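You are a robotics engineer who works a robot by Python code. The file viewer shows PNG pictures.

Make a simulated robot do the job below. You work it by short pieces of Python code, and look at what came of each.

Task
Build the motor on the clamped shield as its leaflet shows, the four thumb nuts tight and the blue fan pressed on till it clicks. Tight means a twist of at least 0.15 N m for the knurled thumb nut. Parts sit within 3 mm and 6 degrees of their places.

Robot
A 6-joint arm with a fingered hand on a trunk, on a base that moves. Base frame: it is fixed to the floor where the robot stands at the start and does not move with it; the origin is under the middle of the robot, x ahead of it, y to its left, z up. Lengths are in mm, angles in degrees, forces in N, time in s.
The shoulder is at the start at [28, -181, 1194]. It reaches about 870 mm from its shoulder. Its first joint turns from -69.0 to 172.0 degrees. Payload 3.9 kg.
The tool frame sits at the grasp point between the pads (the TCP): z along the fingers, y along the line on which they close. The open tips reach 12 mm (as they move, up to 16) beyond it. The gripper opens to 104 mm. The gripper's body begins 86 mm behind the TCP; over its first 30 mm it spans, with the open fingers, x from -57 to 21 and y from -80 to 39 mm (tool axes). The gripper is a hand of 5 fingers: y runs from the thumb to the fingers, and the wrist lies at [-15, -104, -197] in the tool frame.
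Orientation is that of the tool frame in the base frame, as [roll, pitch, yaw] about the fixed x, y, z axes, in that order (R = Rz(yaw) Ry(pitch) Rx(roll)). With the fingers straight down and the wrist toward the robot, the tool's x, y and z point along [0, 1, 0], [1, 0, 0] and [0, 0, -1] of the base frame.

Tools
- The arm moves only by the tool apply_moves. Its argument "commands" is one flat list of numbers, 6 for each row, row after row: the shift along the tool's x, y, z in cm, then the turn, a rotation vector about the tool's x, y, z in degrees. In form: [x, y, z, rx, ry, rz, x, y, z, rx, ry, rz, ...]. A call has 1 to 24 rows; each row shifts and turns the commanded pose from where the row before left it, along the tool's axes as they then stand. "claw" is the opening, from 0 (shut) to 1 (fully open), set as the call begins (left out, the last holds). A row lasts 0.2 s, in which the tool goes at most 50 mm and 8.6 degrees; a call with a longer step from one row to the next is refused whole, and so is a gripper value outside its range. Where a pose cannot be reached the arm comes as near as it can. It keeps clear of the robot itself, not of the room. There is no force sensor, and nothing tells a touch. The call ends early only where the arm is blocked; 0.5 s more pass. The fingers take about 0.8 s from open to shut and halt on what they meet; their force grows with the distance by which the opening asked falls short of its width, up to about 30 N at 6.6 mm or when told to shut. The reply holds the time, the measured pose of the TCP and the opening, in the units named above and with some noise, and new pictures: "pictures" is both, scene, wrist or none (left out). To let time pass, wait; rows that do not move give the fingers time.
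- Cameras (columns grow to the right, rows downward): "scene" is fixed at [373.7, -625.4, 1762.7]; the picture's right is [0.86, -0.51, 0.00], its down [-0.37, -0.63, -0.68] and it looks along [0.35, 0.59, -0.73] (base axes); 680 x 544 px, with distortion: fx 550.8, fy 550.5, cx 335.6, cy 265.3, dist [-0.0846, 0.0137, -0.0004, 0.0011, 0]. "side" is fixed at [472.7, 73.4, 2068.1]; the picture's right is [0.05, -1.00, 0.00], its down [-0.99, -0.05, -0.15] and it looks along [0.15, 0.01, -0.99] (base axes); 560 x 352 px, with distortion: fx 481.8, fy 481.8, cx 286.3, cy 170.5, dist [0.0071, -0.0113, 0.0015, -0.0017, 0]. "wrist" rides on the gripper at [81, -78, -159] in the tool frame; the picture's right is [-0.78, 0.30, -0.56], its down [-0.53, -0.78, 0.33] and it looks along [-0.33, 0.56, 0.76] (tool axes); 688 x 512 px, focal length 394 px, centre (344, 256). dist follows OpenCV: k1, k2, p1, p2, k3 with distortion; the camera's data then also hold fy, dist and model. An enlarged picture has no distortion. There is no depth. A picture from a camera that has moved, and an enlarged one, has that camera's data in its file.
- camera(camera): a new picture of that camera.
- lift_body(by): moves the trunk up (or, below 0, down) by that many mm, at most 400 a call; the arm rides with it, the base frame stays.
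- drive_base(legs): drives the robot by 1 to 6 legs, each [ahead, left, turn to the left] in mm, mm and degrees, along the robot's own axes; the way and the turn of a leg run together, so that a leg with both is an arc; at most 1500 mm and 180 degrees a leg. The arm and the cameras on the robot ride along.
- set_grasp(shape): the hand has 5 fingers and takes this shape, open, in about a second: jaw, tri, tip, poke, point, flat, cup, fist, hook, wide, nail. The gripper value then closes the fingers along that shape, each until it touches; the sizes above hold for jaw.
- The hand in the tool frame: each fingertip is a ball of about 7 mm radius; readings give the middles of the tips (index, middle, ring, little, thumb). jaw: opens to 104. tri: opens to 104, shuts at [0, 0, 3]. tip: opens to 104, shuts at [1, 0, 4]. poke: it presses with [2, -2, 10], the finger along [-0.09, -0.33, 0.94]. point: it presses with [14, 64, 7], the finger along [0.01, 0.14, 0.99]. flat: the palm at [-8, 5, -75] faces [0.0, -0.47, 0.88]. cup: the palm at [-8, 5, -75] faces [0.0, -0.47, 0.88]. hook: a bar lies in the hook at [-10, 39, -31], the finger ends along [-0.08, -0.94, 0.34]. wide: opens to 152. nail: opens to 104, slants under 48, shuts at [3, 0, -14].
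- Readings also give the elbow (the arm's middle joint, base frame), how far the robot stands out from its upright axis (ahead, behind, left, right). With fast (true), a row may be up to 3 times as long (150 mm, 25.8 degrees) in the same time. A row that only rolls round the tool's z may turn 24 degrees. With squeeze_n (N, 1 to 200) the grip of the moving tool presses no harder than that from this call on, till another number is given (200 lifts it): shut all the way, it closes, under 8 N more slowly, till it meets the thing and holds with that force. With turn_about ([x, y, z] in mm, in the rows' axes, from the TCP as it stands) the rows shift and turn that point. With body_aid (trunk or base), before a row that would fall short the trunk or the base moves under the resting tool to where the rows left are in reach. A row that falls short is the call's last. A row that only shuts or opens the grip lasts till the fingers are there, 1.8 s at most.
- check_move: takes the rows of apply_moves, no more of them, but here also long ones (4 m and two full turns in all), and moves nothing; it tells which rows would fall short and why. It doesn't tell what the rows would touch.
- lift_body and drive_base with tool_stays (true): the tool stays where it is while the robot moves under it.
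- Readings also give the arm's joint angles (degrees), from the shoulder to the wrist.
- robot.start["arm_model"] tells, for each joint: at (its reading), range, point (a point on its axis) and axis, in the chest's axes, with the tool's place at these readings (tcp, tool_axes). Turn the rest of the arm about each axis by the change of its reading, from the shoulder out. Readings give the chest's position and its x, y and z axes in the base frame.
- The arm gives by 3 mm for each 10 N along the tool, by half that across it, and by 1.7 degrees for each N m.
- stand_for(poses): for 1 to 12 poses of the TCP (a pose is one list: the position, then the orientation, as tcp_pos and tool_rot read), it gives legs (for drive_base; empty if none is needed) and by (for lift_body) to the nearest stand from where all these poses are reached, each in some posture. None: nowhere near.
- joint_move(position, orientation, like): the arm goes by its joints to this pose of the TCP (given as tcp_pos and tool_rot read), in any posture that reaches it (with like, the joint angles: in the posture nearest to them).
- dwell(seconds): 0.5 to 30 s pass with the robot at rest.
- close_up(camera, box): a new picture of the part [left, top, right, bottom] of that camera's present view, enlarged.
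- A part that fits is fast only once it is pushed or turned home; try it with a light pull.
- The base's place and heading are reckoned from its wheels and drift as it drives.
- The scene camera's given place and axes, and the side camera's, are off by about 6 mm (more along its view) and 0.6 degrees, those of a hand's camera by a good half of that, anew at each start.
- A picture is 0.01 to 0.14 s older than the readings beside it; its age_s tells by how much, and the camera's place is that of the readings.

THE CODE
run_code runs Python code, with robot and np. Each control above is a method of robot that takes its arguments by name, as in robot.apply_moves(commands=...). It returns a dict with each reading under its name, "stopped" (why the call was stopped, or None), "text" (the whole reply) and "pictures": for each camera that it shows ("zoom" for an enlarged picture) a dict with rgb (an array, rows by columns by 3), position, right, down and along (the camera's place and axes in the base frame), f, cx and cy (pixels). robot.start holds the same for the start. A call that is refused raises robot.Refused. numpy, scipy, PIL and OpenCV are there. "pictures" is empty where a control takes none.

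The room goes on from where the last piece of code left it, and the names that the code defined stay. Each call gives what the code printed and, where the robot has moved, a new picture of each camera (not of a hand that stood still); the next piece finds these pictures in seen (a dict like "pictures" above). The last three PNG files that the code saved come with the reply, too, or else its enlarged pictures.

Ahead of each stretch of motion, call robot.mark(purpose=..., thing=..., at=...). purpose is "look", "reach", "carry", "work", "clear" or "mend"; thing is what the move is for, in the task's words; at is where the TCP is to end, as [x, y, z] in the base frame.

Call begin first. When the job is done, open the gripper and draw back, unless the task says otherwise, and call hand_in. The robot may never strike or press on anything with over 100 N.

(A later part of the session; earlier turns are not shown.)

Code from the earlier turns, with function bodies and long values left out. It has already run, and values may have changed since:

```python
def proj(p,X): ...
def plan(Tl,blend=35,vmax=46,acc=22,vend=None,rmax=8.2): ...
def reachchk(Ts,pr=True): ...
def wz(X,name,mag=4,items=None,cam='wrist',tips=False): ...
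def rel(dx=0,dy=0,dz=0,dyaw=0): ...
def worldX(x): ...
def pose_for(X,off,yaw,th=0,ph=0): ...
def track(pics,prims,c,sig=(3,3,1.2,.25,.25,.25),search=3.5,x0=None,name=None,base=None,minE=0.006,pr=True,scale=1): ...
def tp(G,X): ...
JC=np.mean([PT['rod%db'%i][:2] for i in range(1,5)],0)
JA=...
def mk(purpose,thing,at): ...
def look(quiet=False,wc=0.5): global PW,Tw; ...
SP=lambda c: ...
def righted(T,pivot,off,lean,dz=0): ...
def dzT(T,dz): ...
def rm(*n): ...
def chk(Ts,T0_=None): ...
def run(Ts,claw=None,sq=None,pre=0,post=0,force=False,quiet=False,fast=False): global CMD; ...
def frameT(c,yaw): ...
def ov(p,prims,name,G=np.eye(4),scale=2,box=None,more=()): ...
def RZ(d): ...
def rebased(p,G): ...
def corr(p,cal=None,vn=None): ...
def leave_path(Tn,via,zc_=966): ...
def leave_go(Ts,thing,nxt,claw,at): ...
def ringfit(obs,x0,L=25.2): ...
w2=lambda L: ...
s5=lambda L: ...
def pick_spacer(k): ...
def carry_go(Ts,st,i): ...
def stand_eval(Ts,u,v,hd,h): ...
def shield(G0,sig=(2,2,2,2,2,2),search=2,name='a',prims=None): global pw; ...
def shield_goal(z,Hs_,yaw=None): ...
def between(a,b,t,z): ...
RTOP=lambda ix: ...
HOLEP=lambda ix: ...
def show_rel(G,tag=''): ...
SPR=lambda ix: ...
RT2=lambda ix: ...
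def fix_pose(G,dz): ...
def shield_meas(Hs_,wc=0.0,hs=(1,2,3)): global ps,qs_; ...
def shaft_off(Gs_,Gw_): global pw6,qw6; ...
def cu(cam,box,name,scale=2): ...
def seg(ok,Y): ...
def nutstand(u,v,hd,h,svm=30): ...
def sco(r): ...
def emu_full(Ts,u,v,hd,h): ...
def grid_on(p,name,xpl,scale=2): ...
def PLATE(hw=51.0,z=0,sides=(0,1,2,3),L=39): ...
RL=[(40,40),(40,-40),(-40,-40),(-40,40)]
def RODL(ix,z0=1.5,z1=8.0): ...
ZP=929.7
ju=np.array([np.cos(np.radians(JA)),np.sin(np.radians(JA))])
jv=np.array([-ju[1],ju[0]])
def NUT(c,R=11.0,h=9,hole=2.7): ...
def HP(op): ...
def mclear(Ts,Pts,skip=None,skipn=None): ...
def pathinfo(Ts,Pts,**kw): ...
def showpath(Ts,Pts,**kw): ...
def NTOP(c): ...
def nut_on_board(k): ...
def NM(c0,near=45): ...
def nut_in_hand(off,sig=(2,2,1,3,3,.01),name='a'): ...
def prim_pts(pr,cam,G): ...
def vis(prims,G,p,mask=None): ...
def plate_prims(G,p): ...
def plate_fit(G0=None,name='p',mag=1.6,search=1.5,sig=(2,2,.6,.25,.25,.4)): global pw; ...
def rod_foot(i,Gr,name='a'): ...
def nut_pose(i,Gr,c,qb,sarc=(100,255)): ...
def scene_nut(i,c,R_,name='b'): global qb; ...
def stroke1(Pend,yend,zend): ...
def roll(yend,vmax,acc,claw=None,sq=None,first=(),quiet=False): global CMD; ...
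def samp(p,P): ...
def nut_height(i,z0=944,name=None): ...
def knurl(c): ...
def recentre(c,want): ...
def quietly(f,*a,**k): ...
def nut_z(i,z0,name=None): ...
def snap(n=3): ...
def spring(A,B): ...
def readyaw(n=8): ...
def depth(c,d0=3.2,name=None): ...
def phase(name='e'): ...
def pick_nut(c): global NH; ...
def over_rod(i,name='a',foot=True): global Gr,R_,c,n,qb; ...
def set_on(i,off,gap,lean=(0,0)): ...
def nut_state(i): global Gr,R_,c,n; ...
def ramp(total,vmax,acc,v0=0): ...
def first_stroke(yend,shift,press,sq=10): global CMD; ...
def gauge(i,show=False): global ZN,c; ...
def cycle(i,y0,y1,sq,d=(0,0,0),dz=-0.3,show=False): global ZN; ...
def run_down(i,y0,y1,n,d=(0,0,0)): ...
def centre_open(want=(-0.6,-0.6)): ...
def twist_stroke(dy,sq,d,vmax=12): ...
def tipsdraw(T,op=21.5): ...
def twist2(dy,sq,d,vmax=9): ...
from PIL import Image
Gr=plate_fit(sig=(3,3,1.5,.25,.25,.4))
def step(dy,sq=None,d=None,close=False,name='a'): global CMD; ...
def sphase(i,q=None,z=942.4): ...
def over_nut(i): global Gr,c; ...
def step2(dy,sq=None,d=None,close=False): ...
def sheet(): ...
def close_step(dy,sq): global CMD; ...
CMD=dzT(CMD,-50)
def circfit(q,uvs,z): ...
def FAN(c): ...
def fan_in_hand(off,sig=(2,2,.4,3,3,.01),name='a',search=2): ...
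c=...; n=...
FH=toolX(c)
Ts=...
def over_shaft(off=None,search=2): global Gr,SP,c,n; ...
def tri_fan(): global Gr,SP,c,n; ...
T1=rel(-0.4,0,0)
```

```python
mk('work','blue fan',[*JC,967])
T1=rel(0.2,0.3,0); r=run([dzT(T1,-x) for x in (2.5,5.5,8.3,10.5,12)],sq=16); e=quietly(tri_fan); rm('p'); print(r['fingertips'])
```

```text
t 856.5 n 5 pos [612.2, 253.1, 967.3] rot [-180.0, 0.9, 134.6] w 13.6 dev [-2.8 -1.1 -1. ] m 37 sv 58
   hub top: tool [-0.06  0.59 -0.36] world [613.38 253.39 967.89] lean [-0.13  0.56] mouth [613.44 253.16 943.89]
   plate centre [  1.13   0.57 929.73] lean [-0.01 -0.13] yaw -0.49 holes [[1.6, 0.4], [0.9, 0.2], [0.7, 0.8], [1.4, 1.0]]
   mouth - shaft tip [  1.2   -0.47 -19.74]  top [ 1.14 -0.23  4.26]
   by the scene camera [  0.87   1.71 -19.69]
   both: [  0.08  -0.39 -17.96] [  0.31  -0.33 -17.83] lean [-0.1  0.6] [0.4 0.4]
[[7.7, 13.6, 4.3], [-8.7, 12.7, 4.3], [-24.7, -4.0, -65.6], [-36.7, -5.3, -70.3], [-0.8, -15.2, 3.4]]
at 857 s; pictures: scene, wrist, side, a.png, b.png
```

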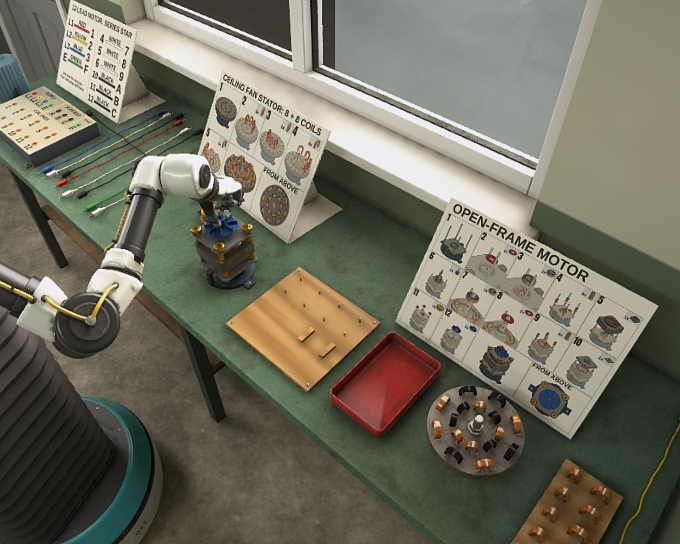

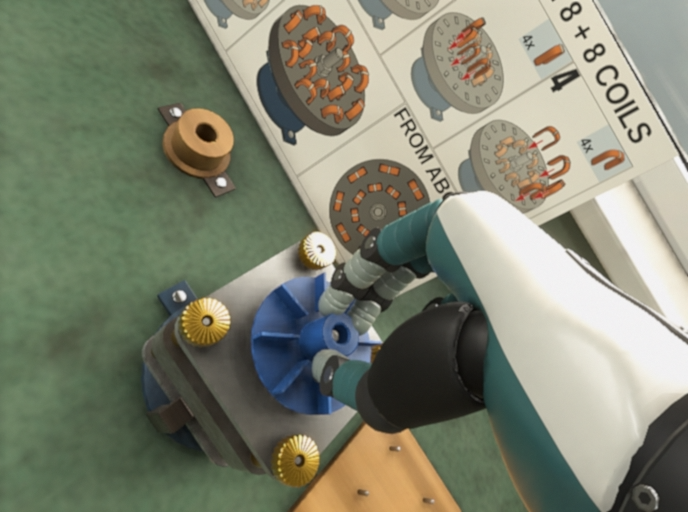

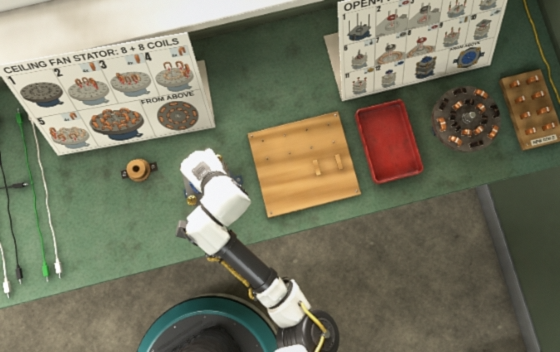

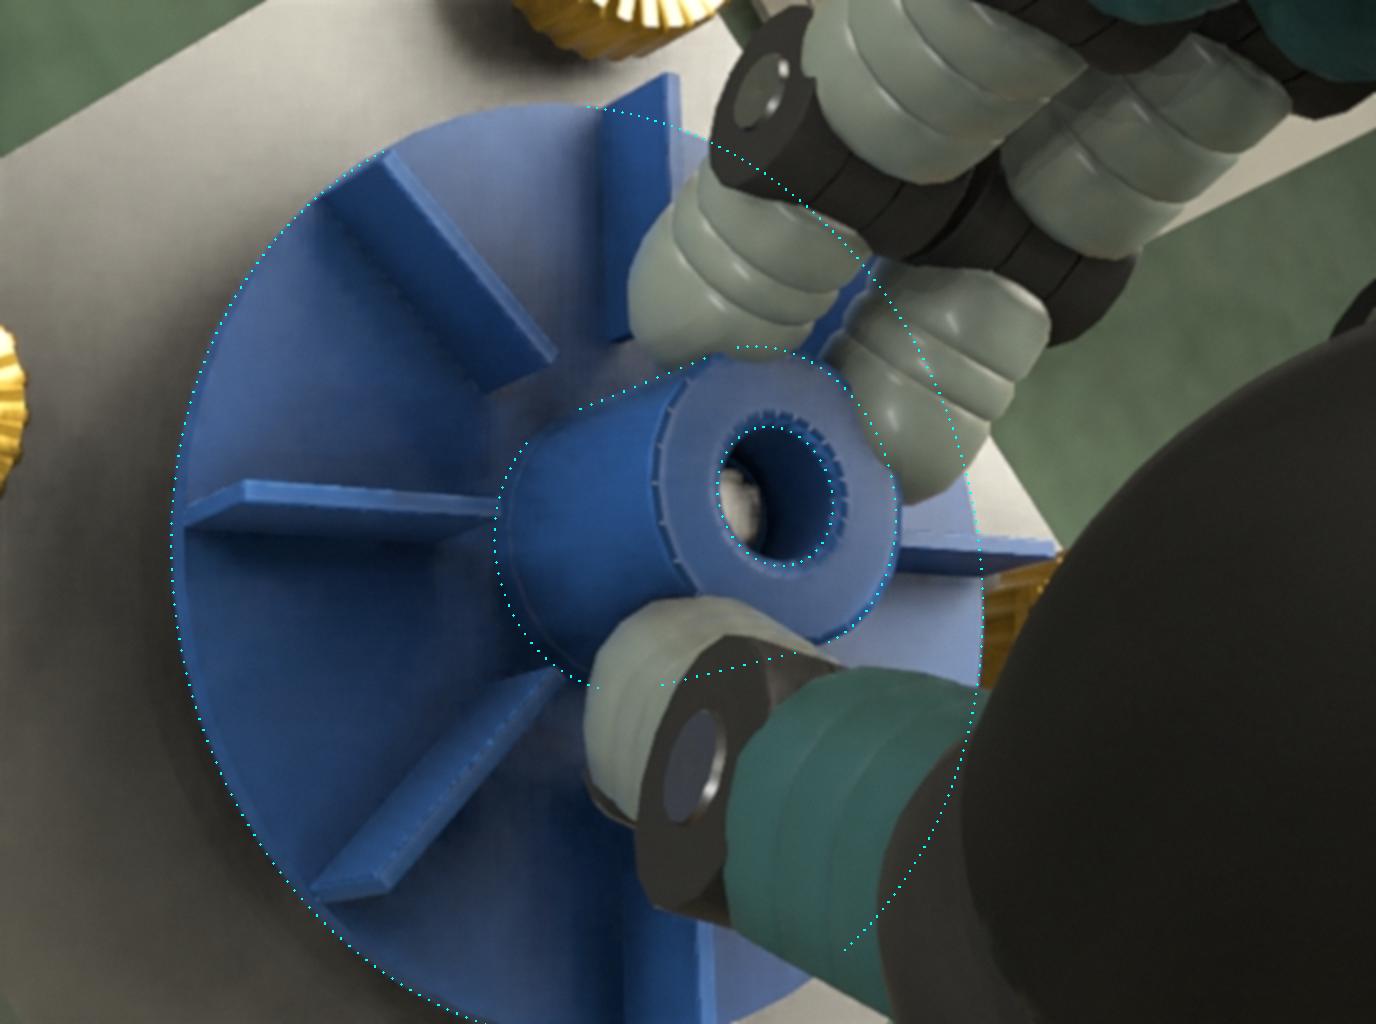

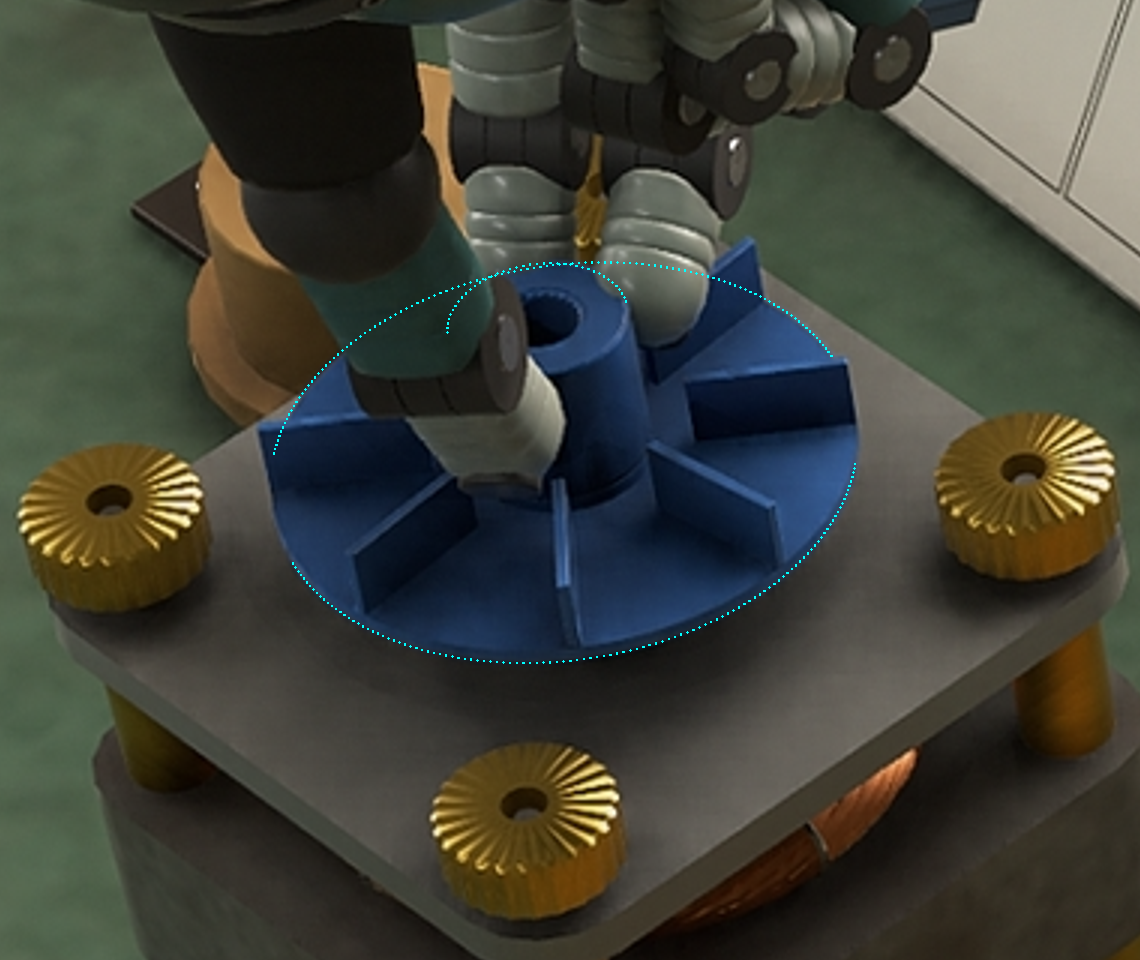

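```python
def fan_z(z0=969.6):
    pb=rebased(wz([*JC,965],'x',6,cam='scene'),np.eye(4)); rm('x'); c0=np.array([JC[0]+0.1,JC[1]-0.3,z0])
    G=track([pb],[('arc',c0-[0,0,24],35.8,'n',75)],c0,sig=(.5,.02,3,.01,.01,.01),search=0,pr=False); z=tp(G,c0)
    c0=z; G=track([pb],[('arc',c0-[0,0,24],35.8,'n',75)],c0,sig=(.5,.02,3,.01,.01,.01),search=0,pr=False); z=tp(G,c0)
    uv=proj(corr(pb),np.array([*JC,950])); ov(pb,[('arc',z-[0,0,24],35.8,'n',75)],'b',scale=3,box=(uv[0]-190,uv[1]-150,uv[0]+190,uv[1]+170)); return z.round(2)
print('before',fan_z(),fan_z(969.0))
r=run([rel(0,0,-x) for x in (2,4,6)],post=1); print(r['fingertips']); print('pressed',fan_z(969.3),fan_z(968.3),fan_z(967.3)); look(True,wc=0); c,n=fan_in_hand([0,0.5,-1],sig=(2,2,1.5,2,2,.01))
```

```text
before [611.85 252.83 969.81] [611.84 252.83 969.82]
t 857.4 n 4 pos [613.1, 252.3, 966.9] rot [179.7, 1.1, 134.7] w 13.8 dev [-1.9 -1.9  4.6] m 38 sv 61
[[7.7, 13.6, 4.3], [-8.7, 12.7, 4.3], [-24.7, -4.0, -65.6], [-36.7, -5.3, -70.3], [-0.8, -15.2, 3.4]]
pressed [611.43 252.83 969.12] [611.43 252.83 969.1 ] [611.43 252.83 969.11]
   fit [-0.17 -0.08  0.43 -0.07 -0.46  0.  ] sd [0.1  0.07 0.21 0.21 0.18 0.01] pts 193 / 349 mad 0.076
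   hub top: tool [ 0.05  0.32 -1.44] world [613.17 252.71 968.29] lean [-0.46  0.07] mouth [613.36 252.69 944.29]
at 857 s; pictures: scene, wrist, side, b.png, a.png
```

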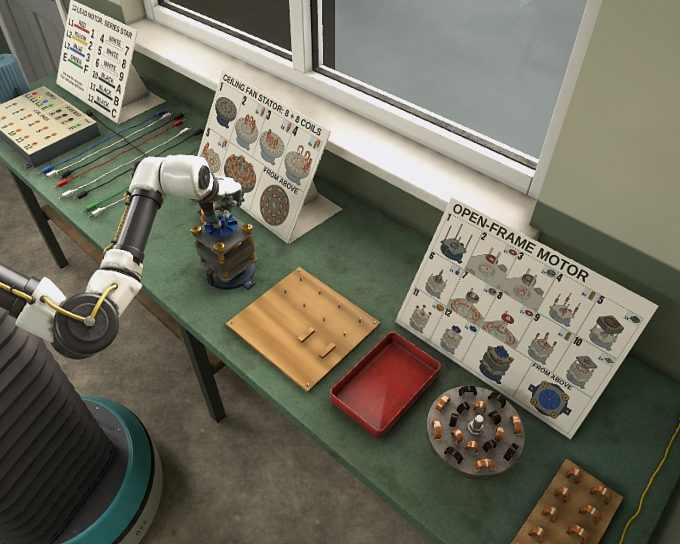

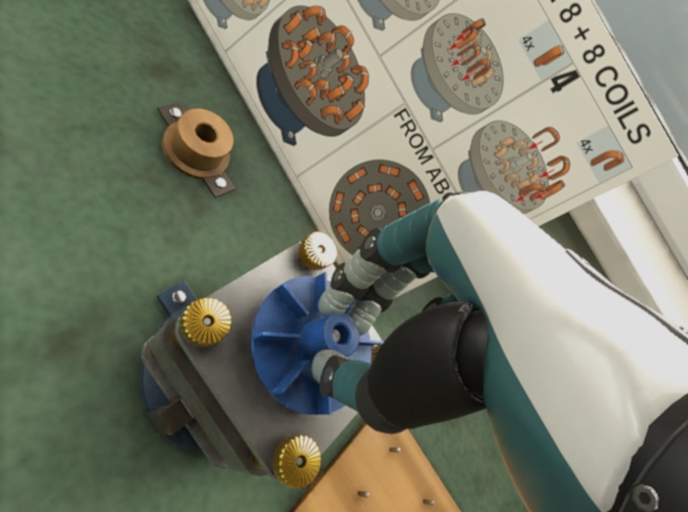

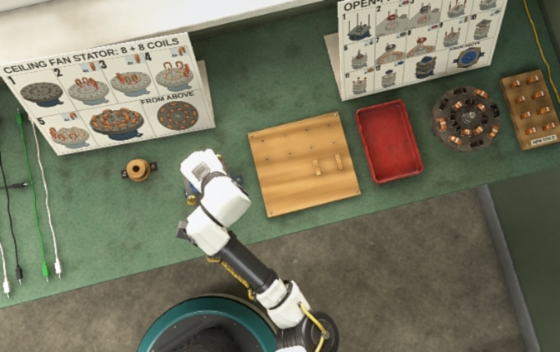

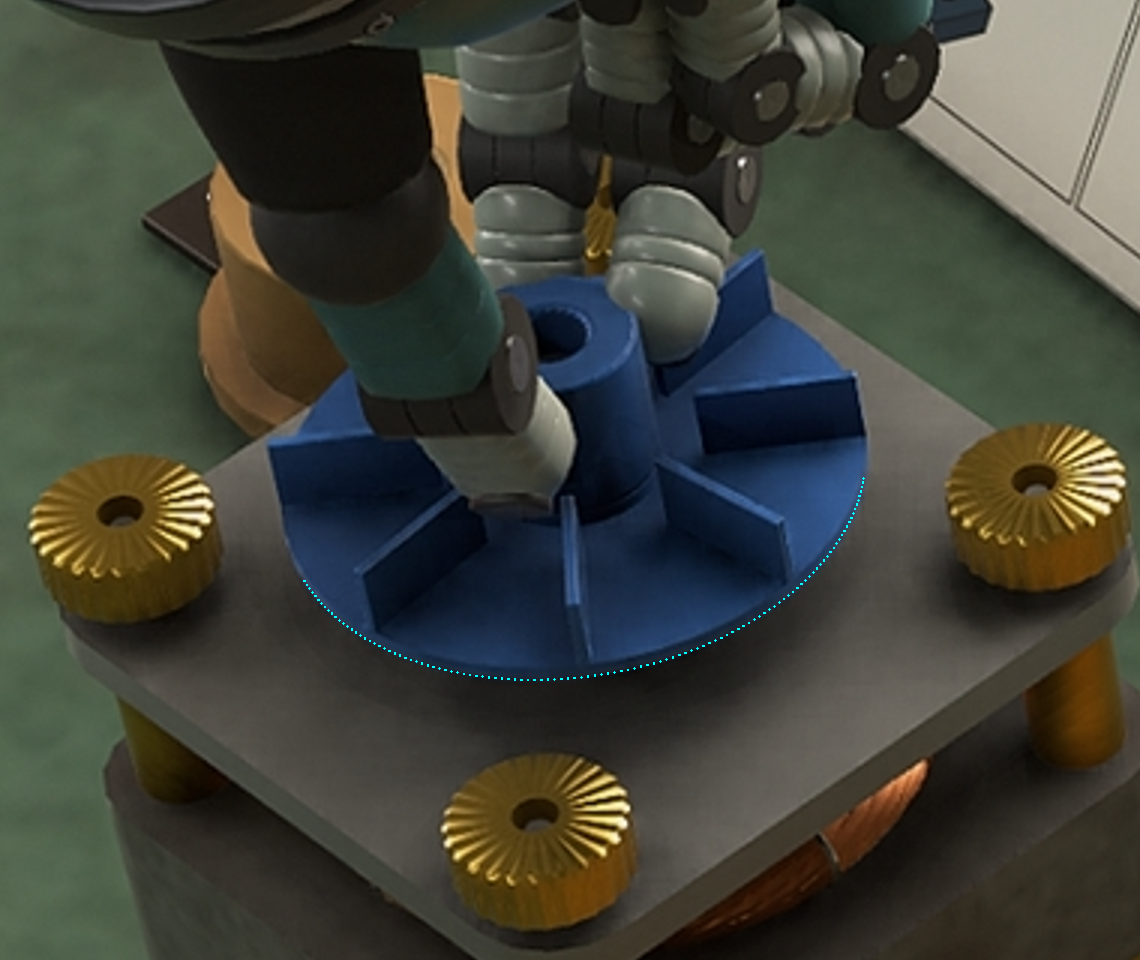

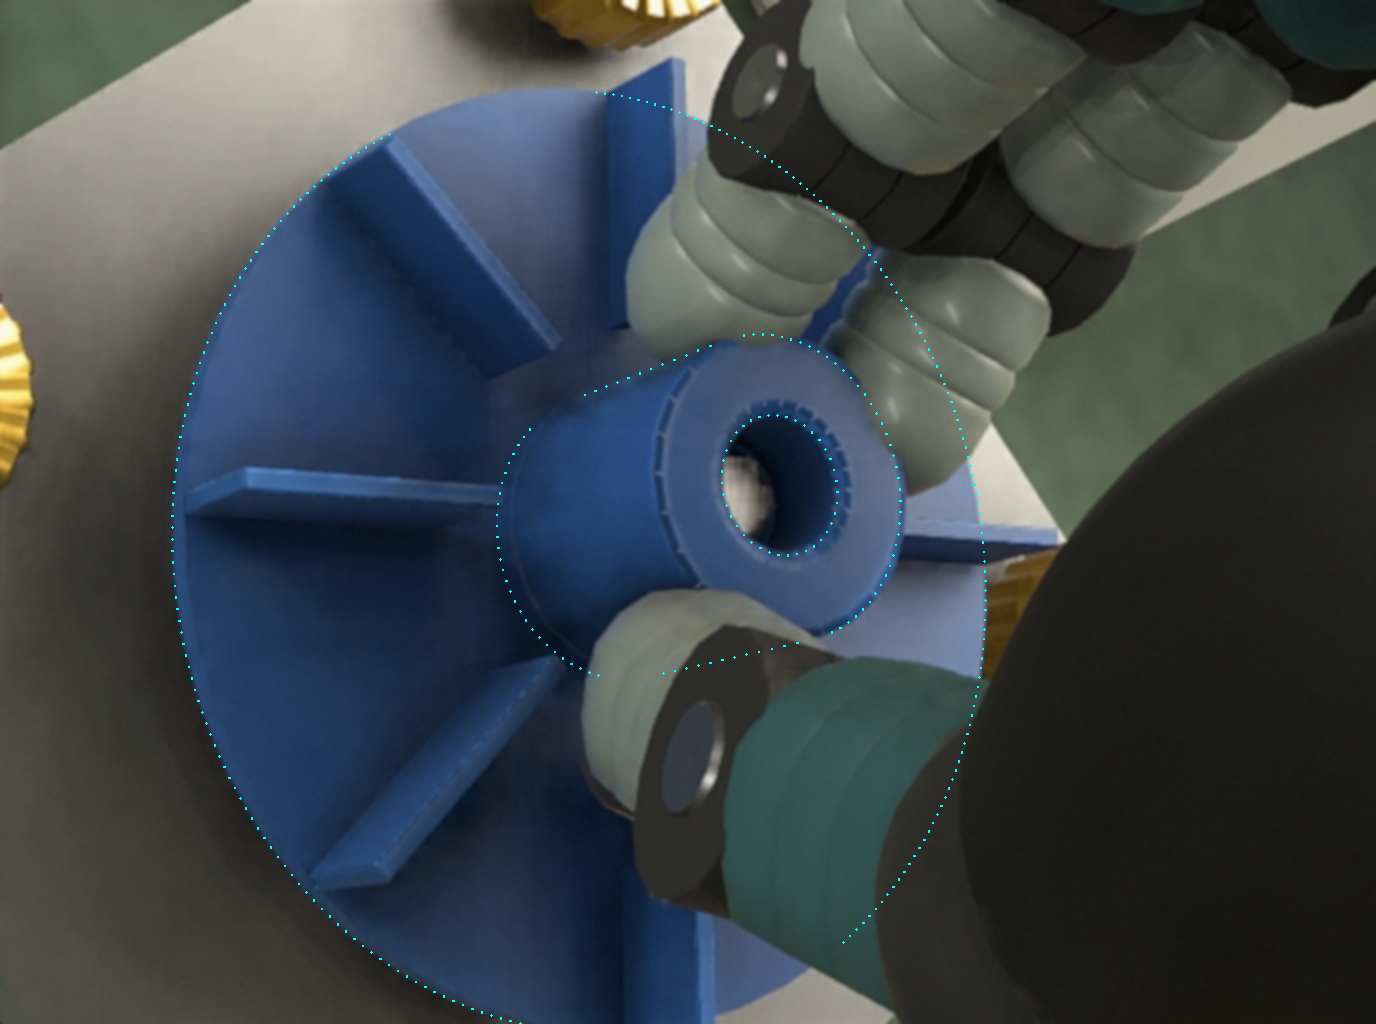

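```python
r=run([rel(0,0,-x) for x in (2,4)]); print(r['fingertips']); zp=fan_z(969.0); print('pressed',zp)
if zp[2]>968.7:
    load=r['tcp_pos'][2]-CMD[2,3]+1.7; print('load mm',load)
    r=run([rel(0,0,x) for x in (4,8,load+1,load+3)],post=1); print(r['fingertips']); print('pulled',fan_z(969.3),fan_z(970.5),'pull mm',-(r['tcp_pos'][2]-CMD[2,3]+1.7))
look(True,wc=0); c,n=fan_in_hand([0,0.5,-0.5],sig=(2,2,1.5,2,2,.01))
```

```text
t 858.0 n 2 pos [613.2, 252.7, 966.4] rot [179.6, 1.2, 134.7] w 14.2 dev [-1.8 -1.5  8.1] m 39 sv 63
[[7.7, 13.6, 4.3], [-9.3, 12.9, 3.2], [-24.7, -4.0, -65.6], [-36.7, -5.3, -70.3], [-0.8, -15.2, 3.4]]
pressed [611.45 252.83 969.33]
load mm 9.754471317379352
t 859.1 n 5 pos [612.2, 253.4, 967.9] rot [-179.7, 0.7, 134.7] w 13.7 dev [-2.8 -0.8 -3.2] m 38 sv 60
[[7.7, 13.6, 4.3], [-9.2, 14.2, 4.4], [-24.7, -4.0, -65.6], [-36.7, -5.3, -70.3], [-0.8, -15.2, 3.4]]
pulled [611.52 252.83 968.6 ] [612.09 252.83 970.42] pull mm 1.5000000000000455
   fit [-0.07  0.07 -0.03  0.26 -0.4   0.  ] sd [0.09 0.07 0.2  0.22 0.17 0.01] pts 196 / 352 mad 0.077
   hub top: tool [ 0.1   0.5  -0.47] world [612.81 253.66 969.11] lean [-0.4  -0.26] mouth [612.97 253.77 945.11]
at 859 s; pictures: scene, wrist, side, b.png, a.png
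```

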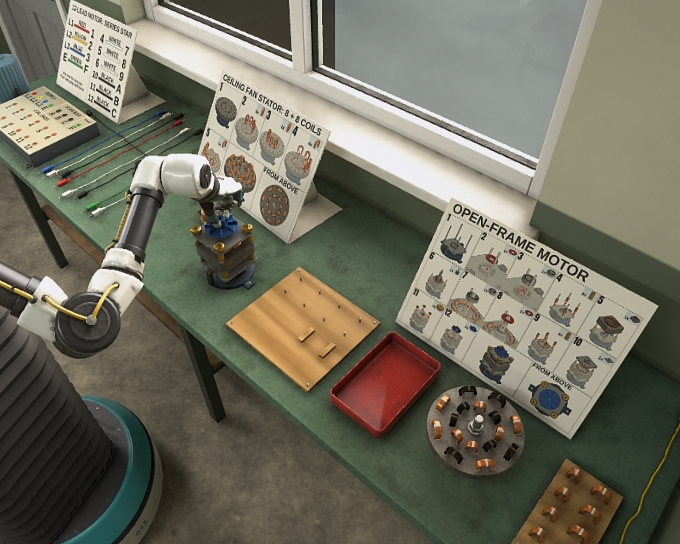

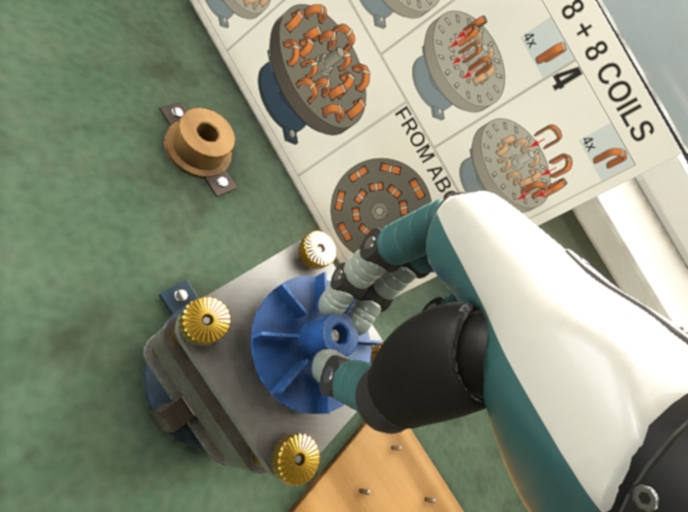

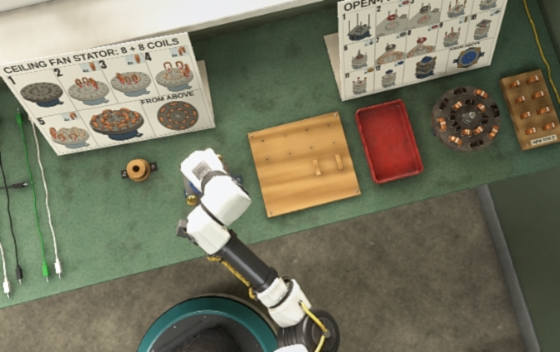

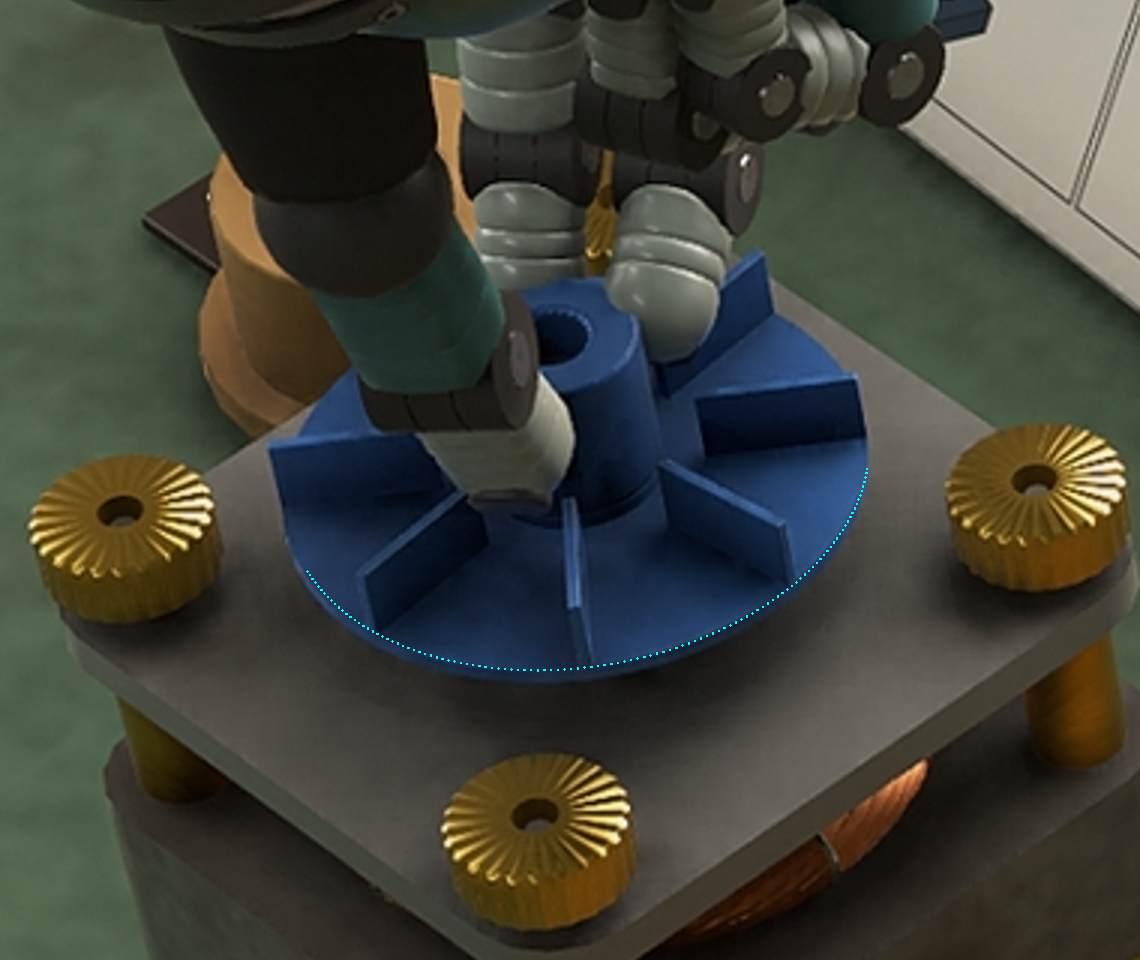

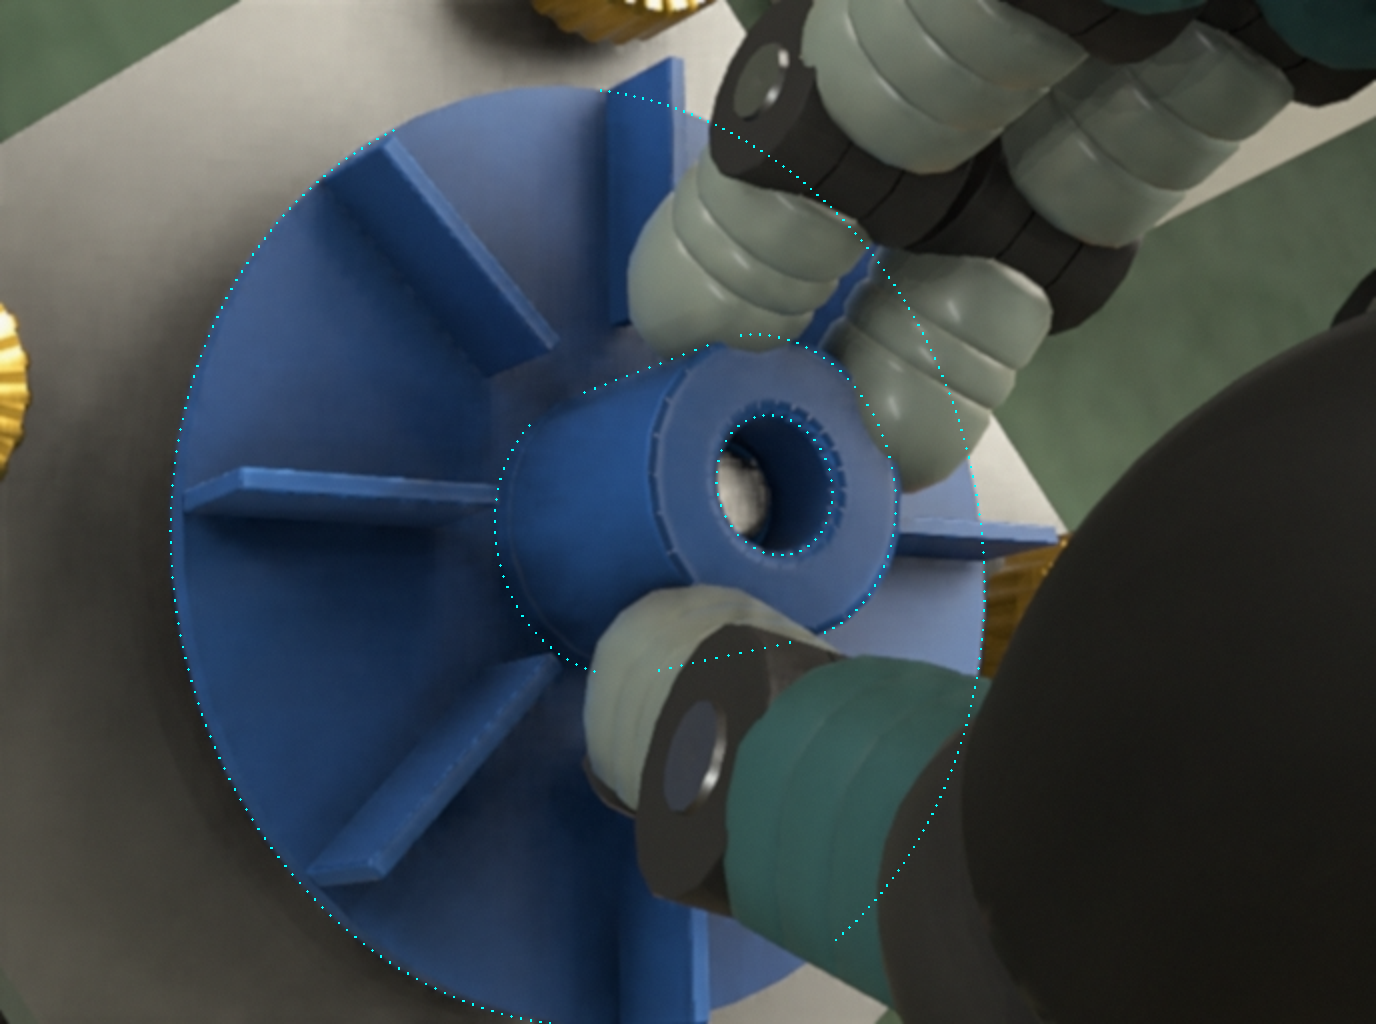

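```python
Te=pose_for([520,250,1075],(0,0,0),135)
Ts=[CMD]+plan([CMD,rel(0,0,55),Te],blend=[30],vmax=36,acc=9,vend=10)
showpath(Ts,HP(30)); print(chk(Ts)['text'].split('\n')[0])
ok=chk(Ts)['text'].split('\n')[0]=='every row is in reach'; print(reachchk(Ts,False))
```

```text
{'n': 9, 'm': -99.0, 'sv': 2.0, 'q2': 49.0, 'step': 29.0, 'c': [16.0, 18.0, 27.0, 46.0, 64.0, 81.0, 98.0, 111.0, 116.0]}
    [(4, 0, 971, 135), (4, 0, 977, 135), (4, 0, 991, 135), (1, 1, 1014, 135), (-18, 6, 1037, 135), (-47, 13, 1053, 135), (-69, 19, 1065, 135), (-83, 22, 1072, 135), (-88, 24, 1075, 135)]
would fall short: row 6, 7, 8, 9 (row 6: the arm can't take that pose from this posture; short by 12.0 mm and 0.0 degrees; the last pose is in reach with the trunk moved by -250.0 mm; with body_aid the robot looks for a place from which the rows are in reach)
(np.float64(-55.783338333328636), np.float64(6.325021436836794))
at 859 s; pictures: scene, wrist, side
```

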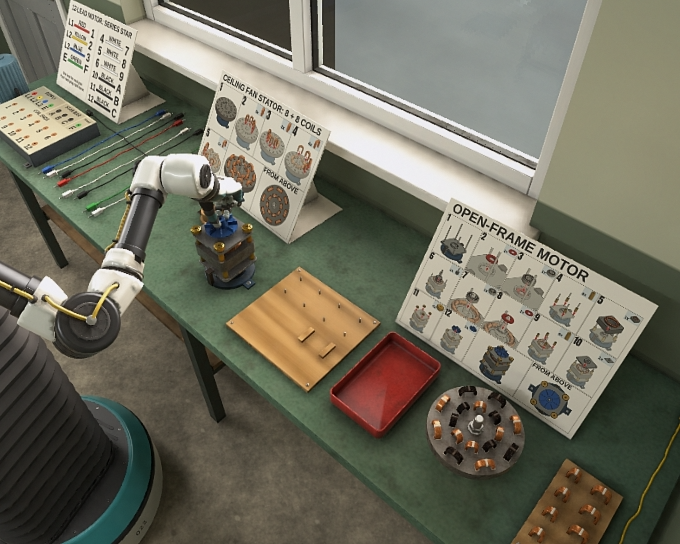

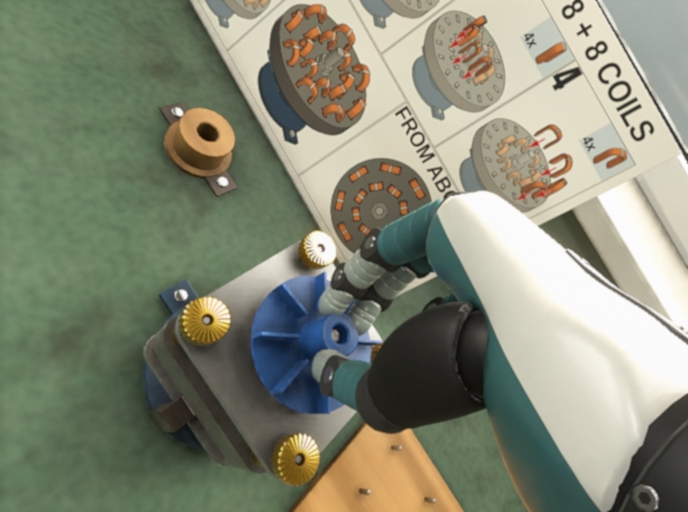

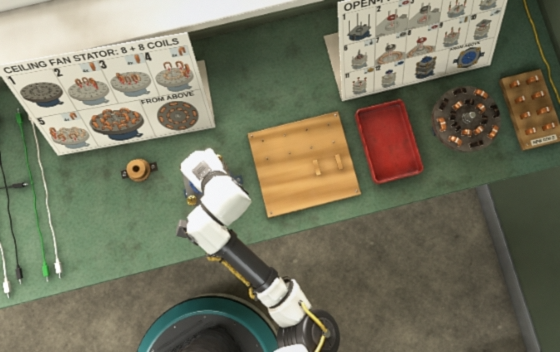

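```python
Te=pose_for([575,395,1060],(0,0,0),135)
Ts=[CMD]+plan([CMD,rel(0,0,60),Te],blend=[30],vmax=36,acc=9,vend=10)
showpath(Ts,HP(58)); ck=chk(Ts)['text'].split('\n')[0]; print(ck)
if ck=='every row is in reach':
    mk('clear','blue fan',Te[:3,3]); r=run(Ts,claw=1.0)
    print('fan',fan_z(969.0),'nuts',[nut_z(k,942.4) for k in range(4)],[sphase(k)[0] for k in range(4)])
    p1=wz([*JC,905],'a',5,cam='scene'); p2=wz([*JC,940],'p',6,cam='side')
```

```text
{'n': 10, 'm': 10.0, 'sv': 51.0, 'q2': 16.0, 'step': 9.0, 'c': [17.0, 23.0, 38.0, 62.0, 75.0, 86.0, 99.0, 111.0, 121.0, 125.0]}
    [(4, 0, 971, 135), (4, 0, 977, 135), (4, 0, 992, 135), (4, 2, 1016, 135), (4, 27, 1036, 135), (5, 62, 1043, 135), (6, 97, 1050, 135), (6, 123, 1055, 135), (6, 140, 1059, 135), (6, 146, 1060, 135)]
every row is in reach
t 866.4 n 10 pos [575.1, 393.9, 1058.9] rot [179.7, -0.2, 134.6] w 98.9 dev [ 0.1 -1.1 -1.1] m 10 sv 51
fan [611.28 252.83 969.  ] nuts [[942.58, 942.98, 942.46], [942.47, 942.58, 942.29], [942.65, 942.59, 942.27], [942.42, 942.59, 942.32]] [[(1.2, 138), (1.4, 786), (0.7, 561)], [(6.1, 55), (13.3, 436), (9.2, 340)], [(7.7, 177), (6.2, 1735), (5.3, 684)], [(8.0, 440), (7.3, 1859), (6.7, 967)]]
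at 866 s; pictures: scene, wrist, side, b.png, a.png, p.png
```

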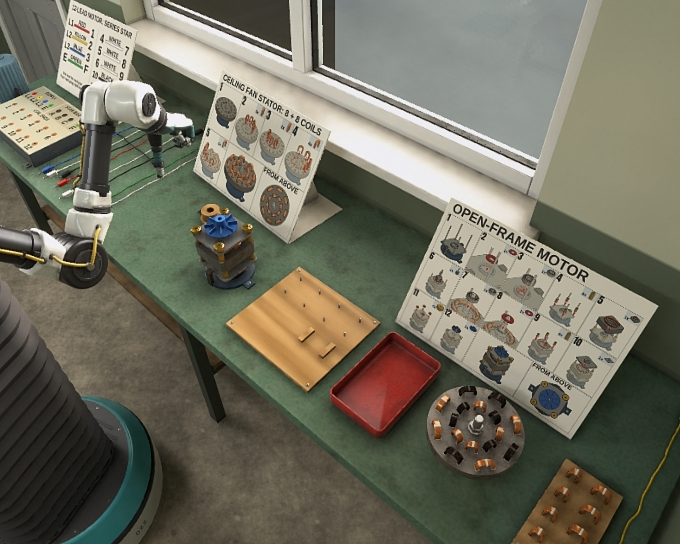

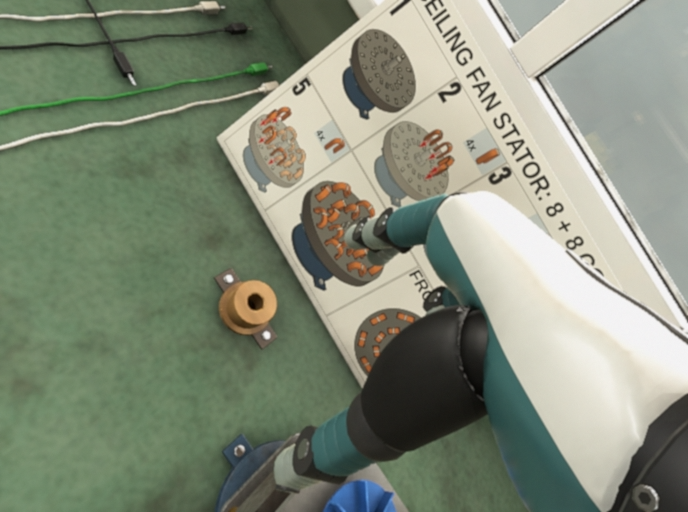

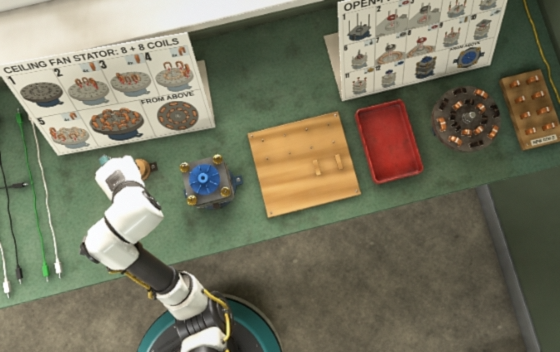

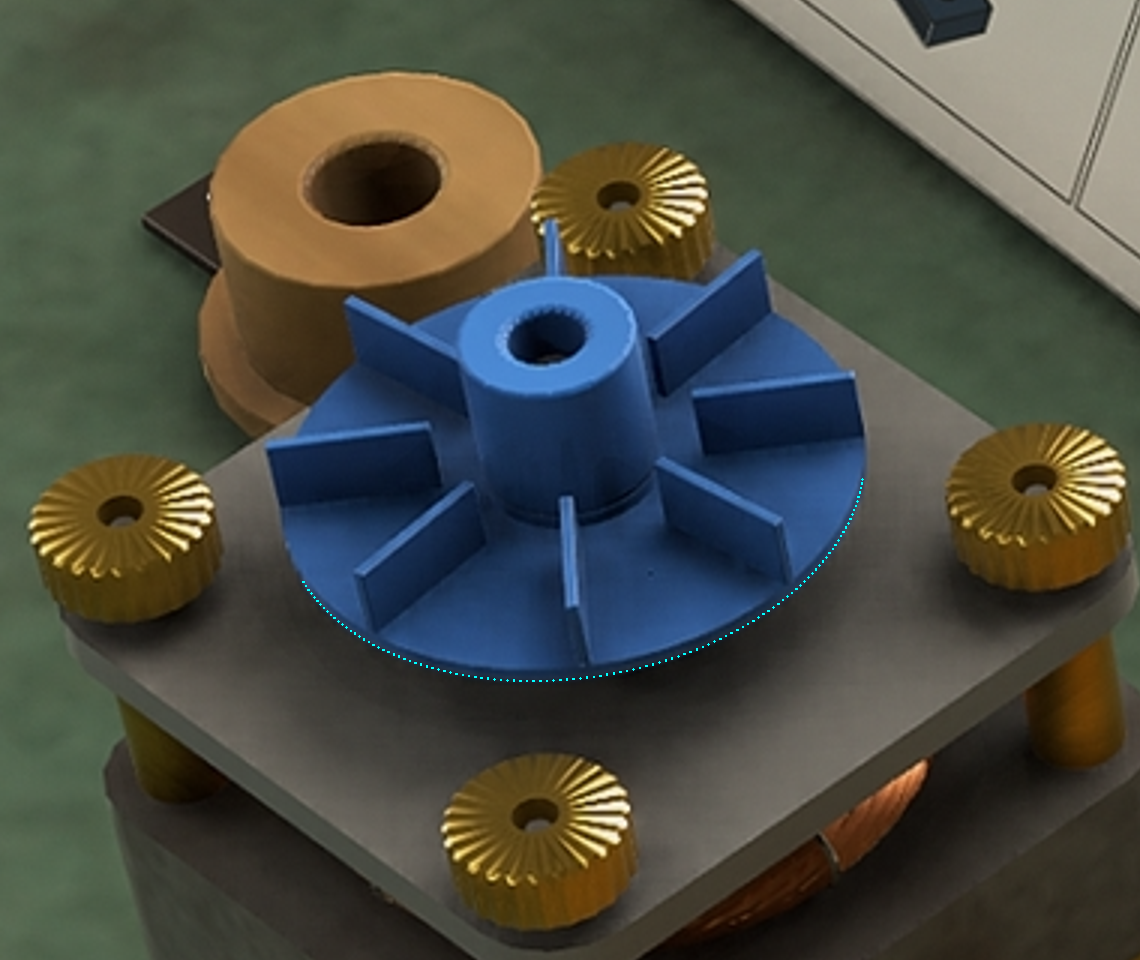

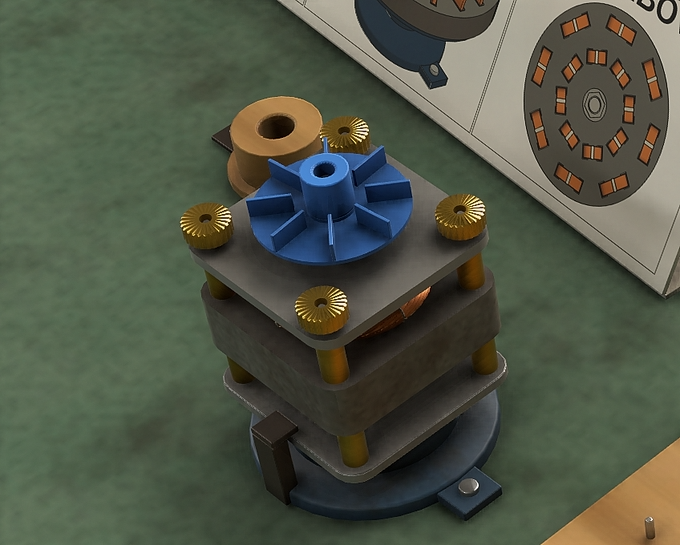

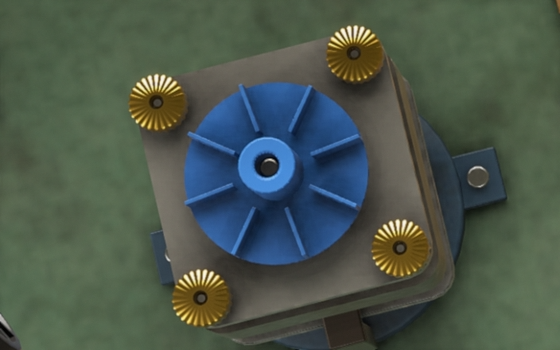

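```python
z=robot.close_up(camera='scene',box=[455,325,595,437])['pictures']['zoom']; Image.fromarray(z['rgb']).save('a.png')
a=robot.start['pictures']['side']['rgb']; b=robot.camera(camera='side')['pictures']['side']['rgb']
Image.fromarray(np.vstack([a,b])).resize((1120,1408),Image.BICUBIC).save('b.png')
a=robot.start['pictures']['scene']['rgb']; b=robot.camera(camera='scene')['pictures']['scene']['rgb']
Image.fromarray(np.hstack([a,b])).save('p.png')
```

```text
at 866 s; pictures: a.png, b.png, p.png
```

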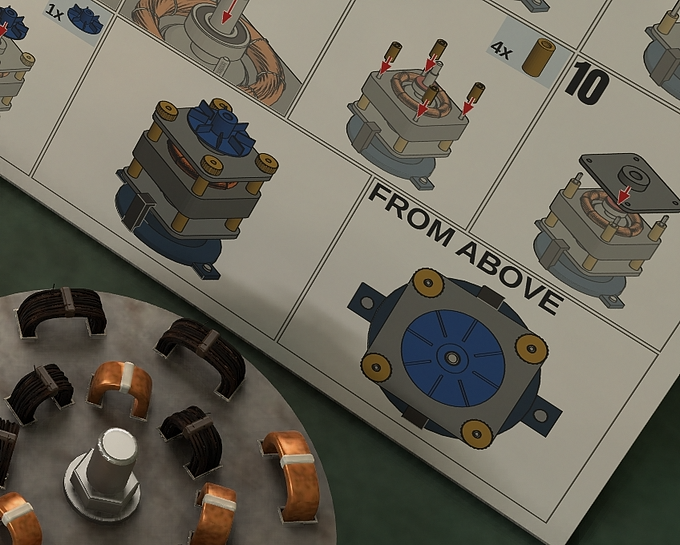

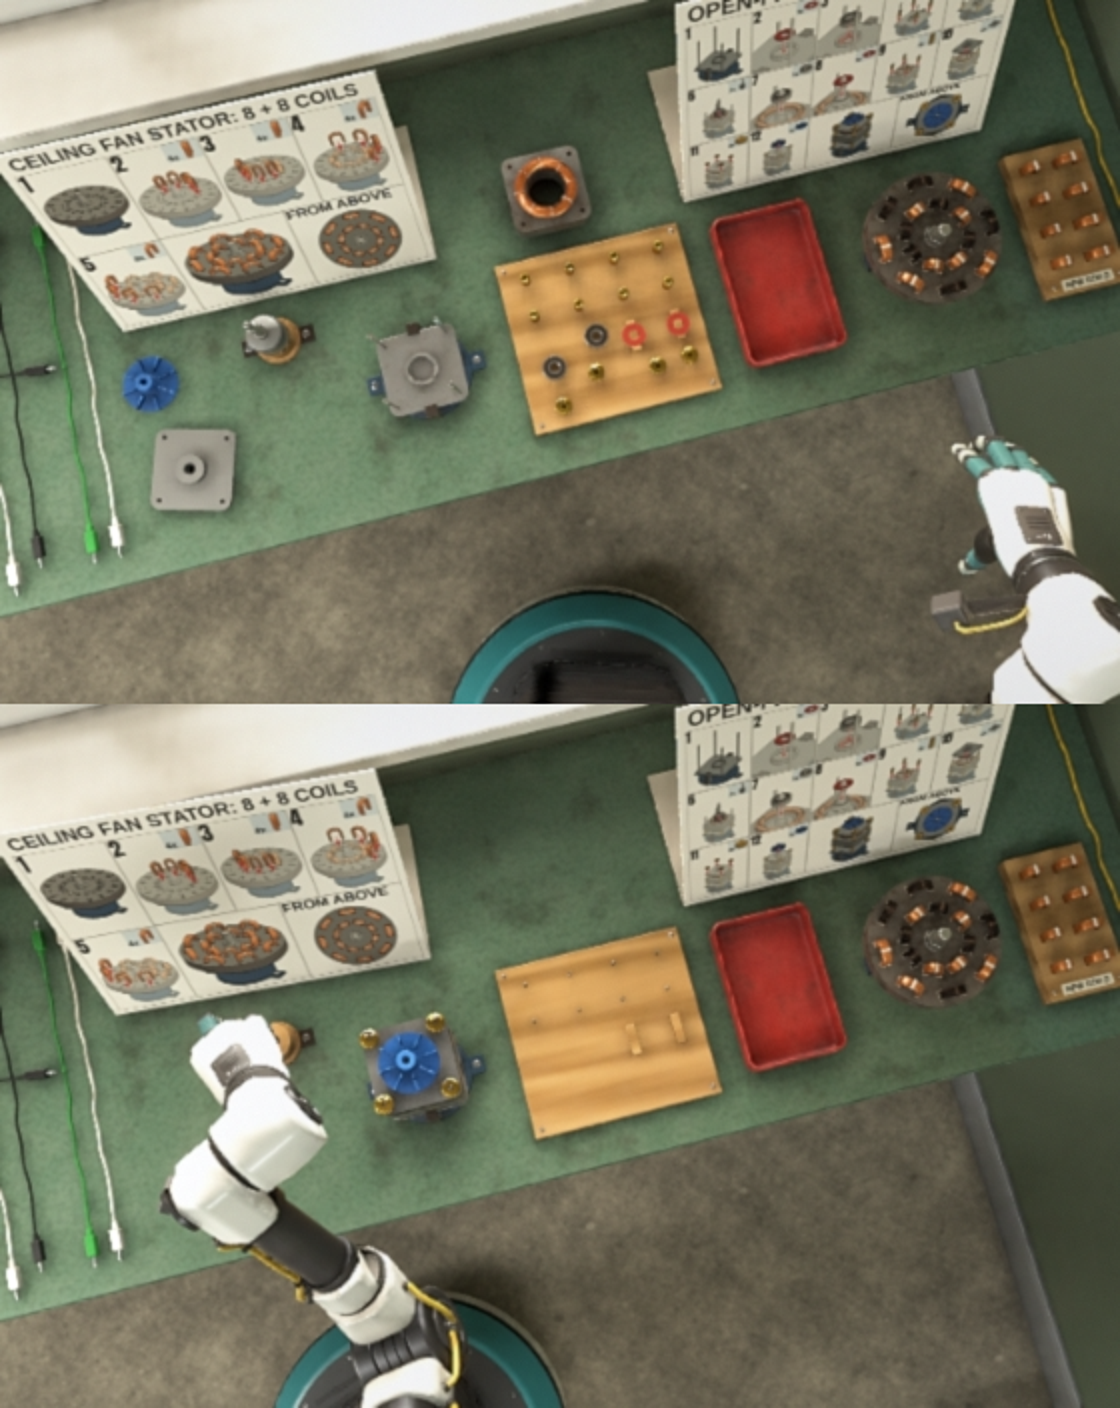

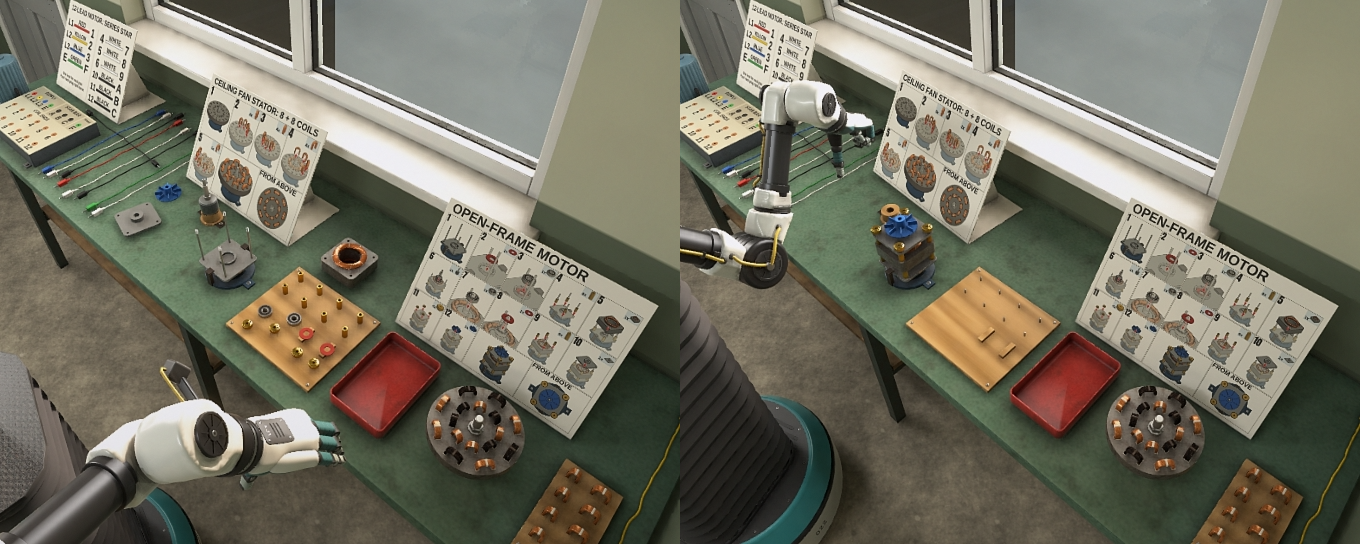

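Request:
hand_in()

```text
Handed in.
```

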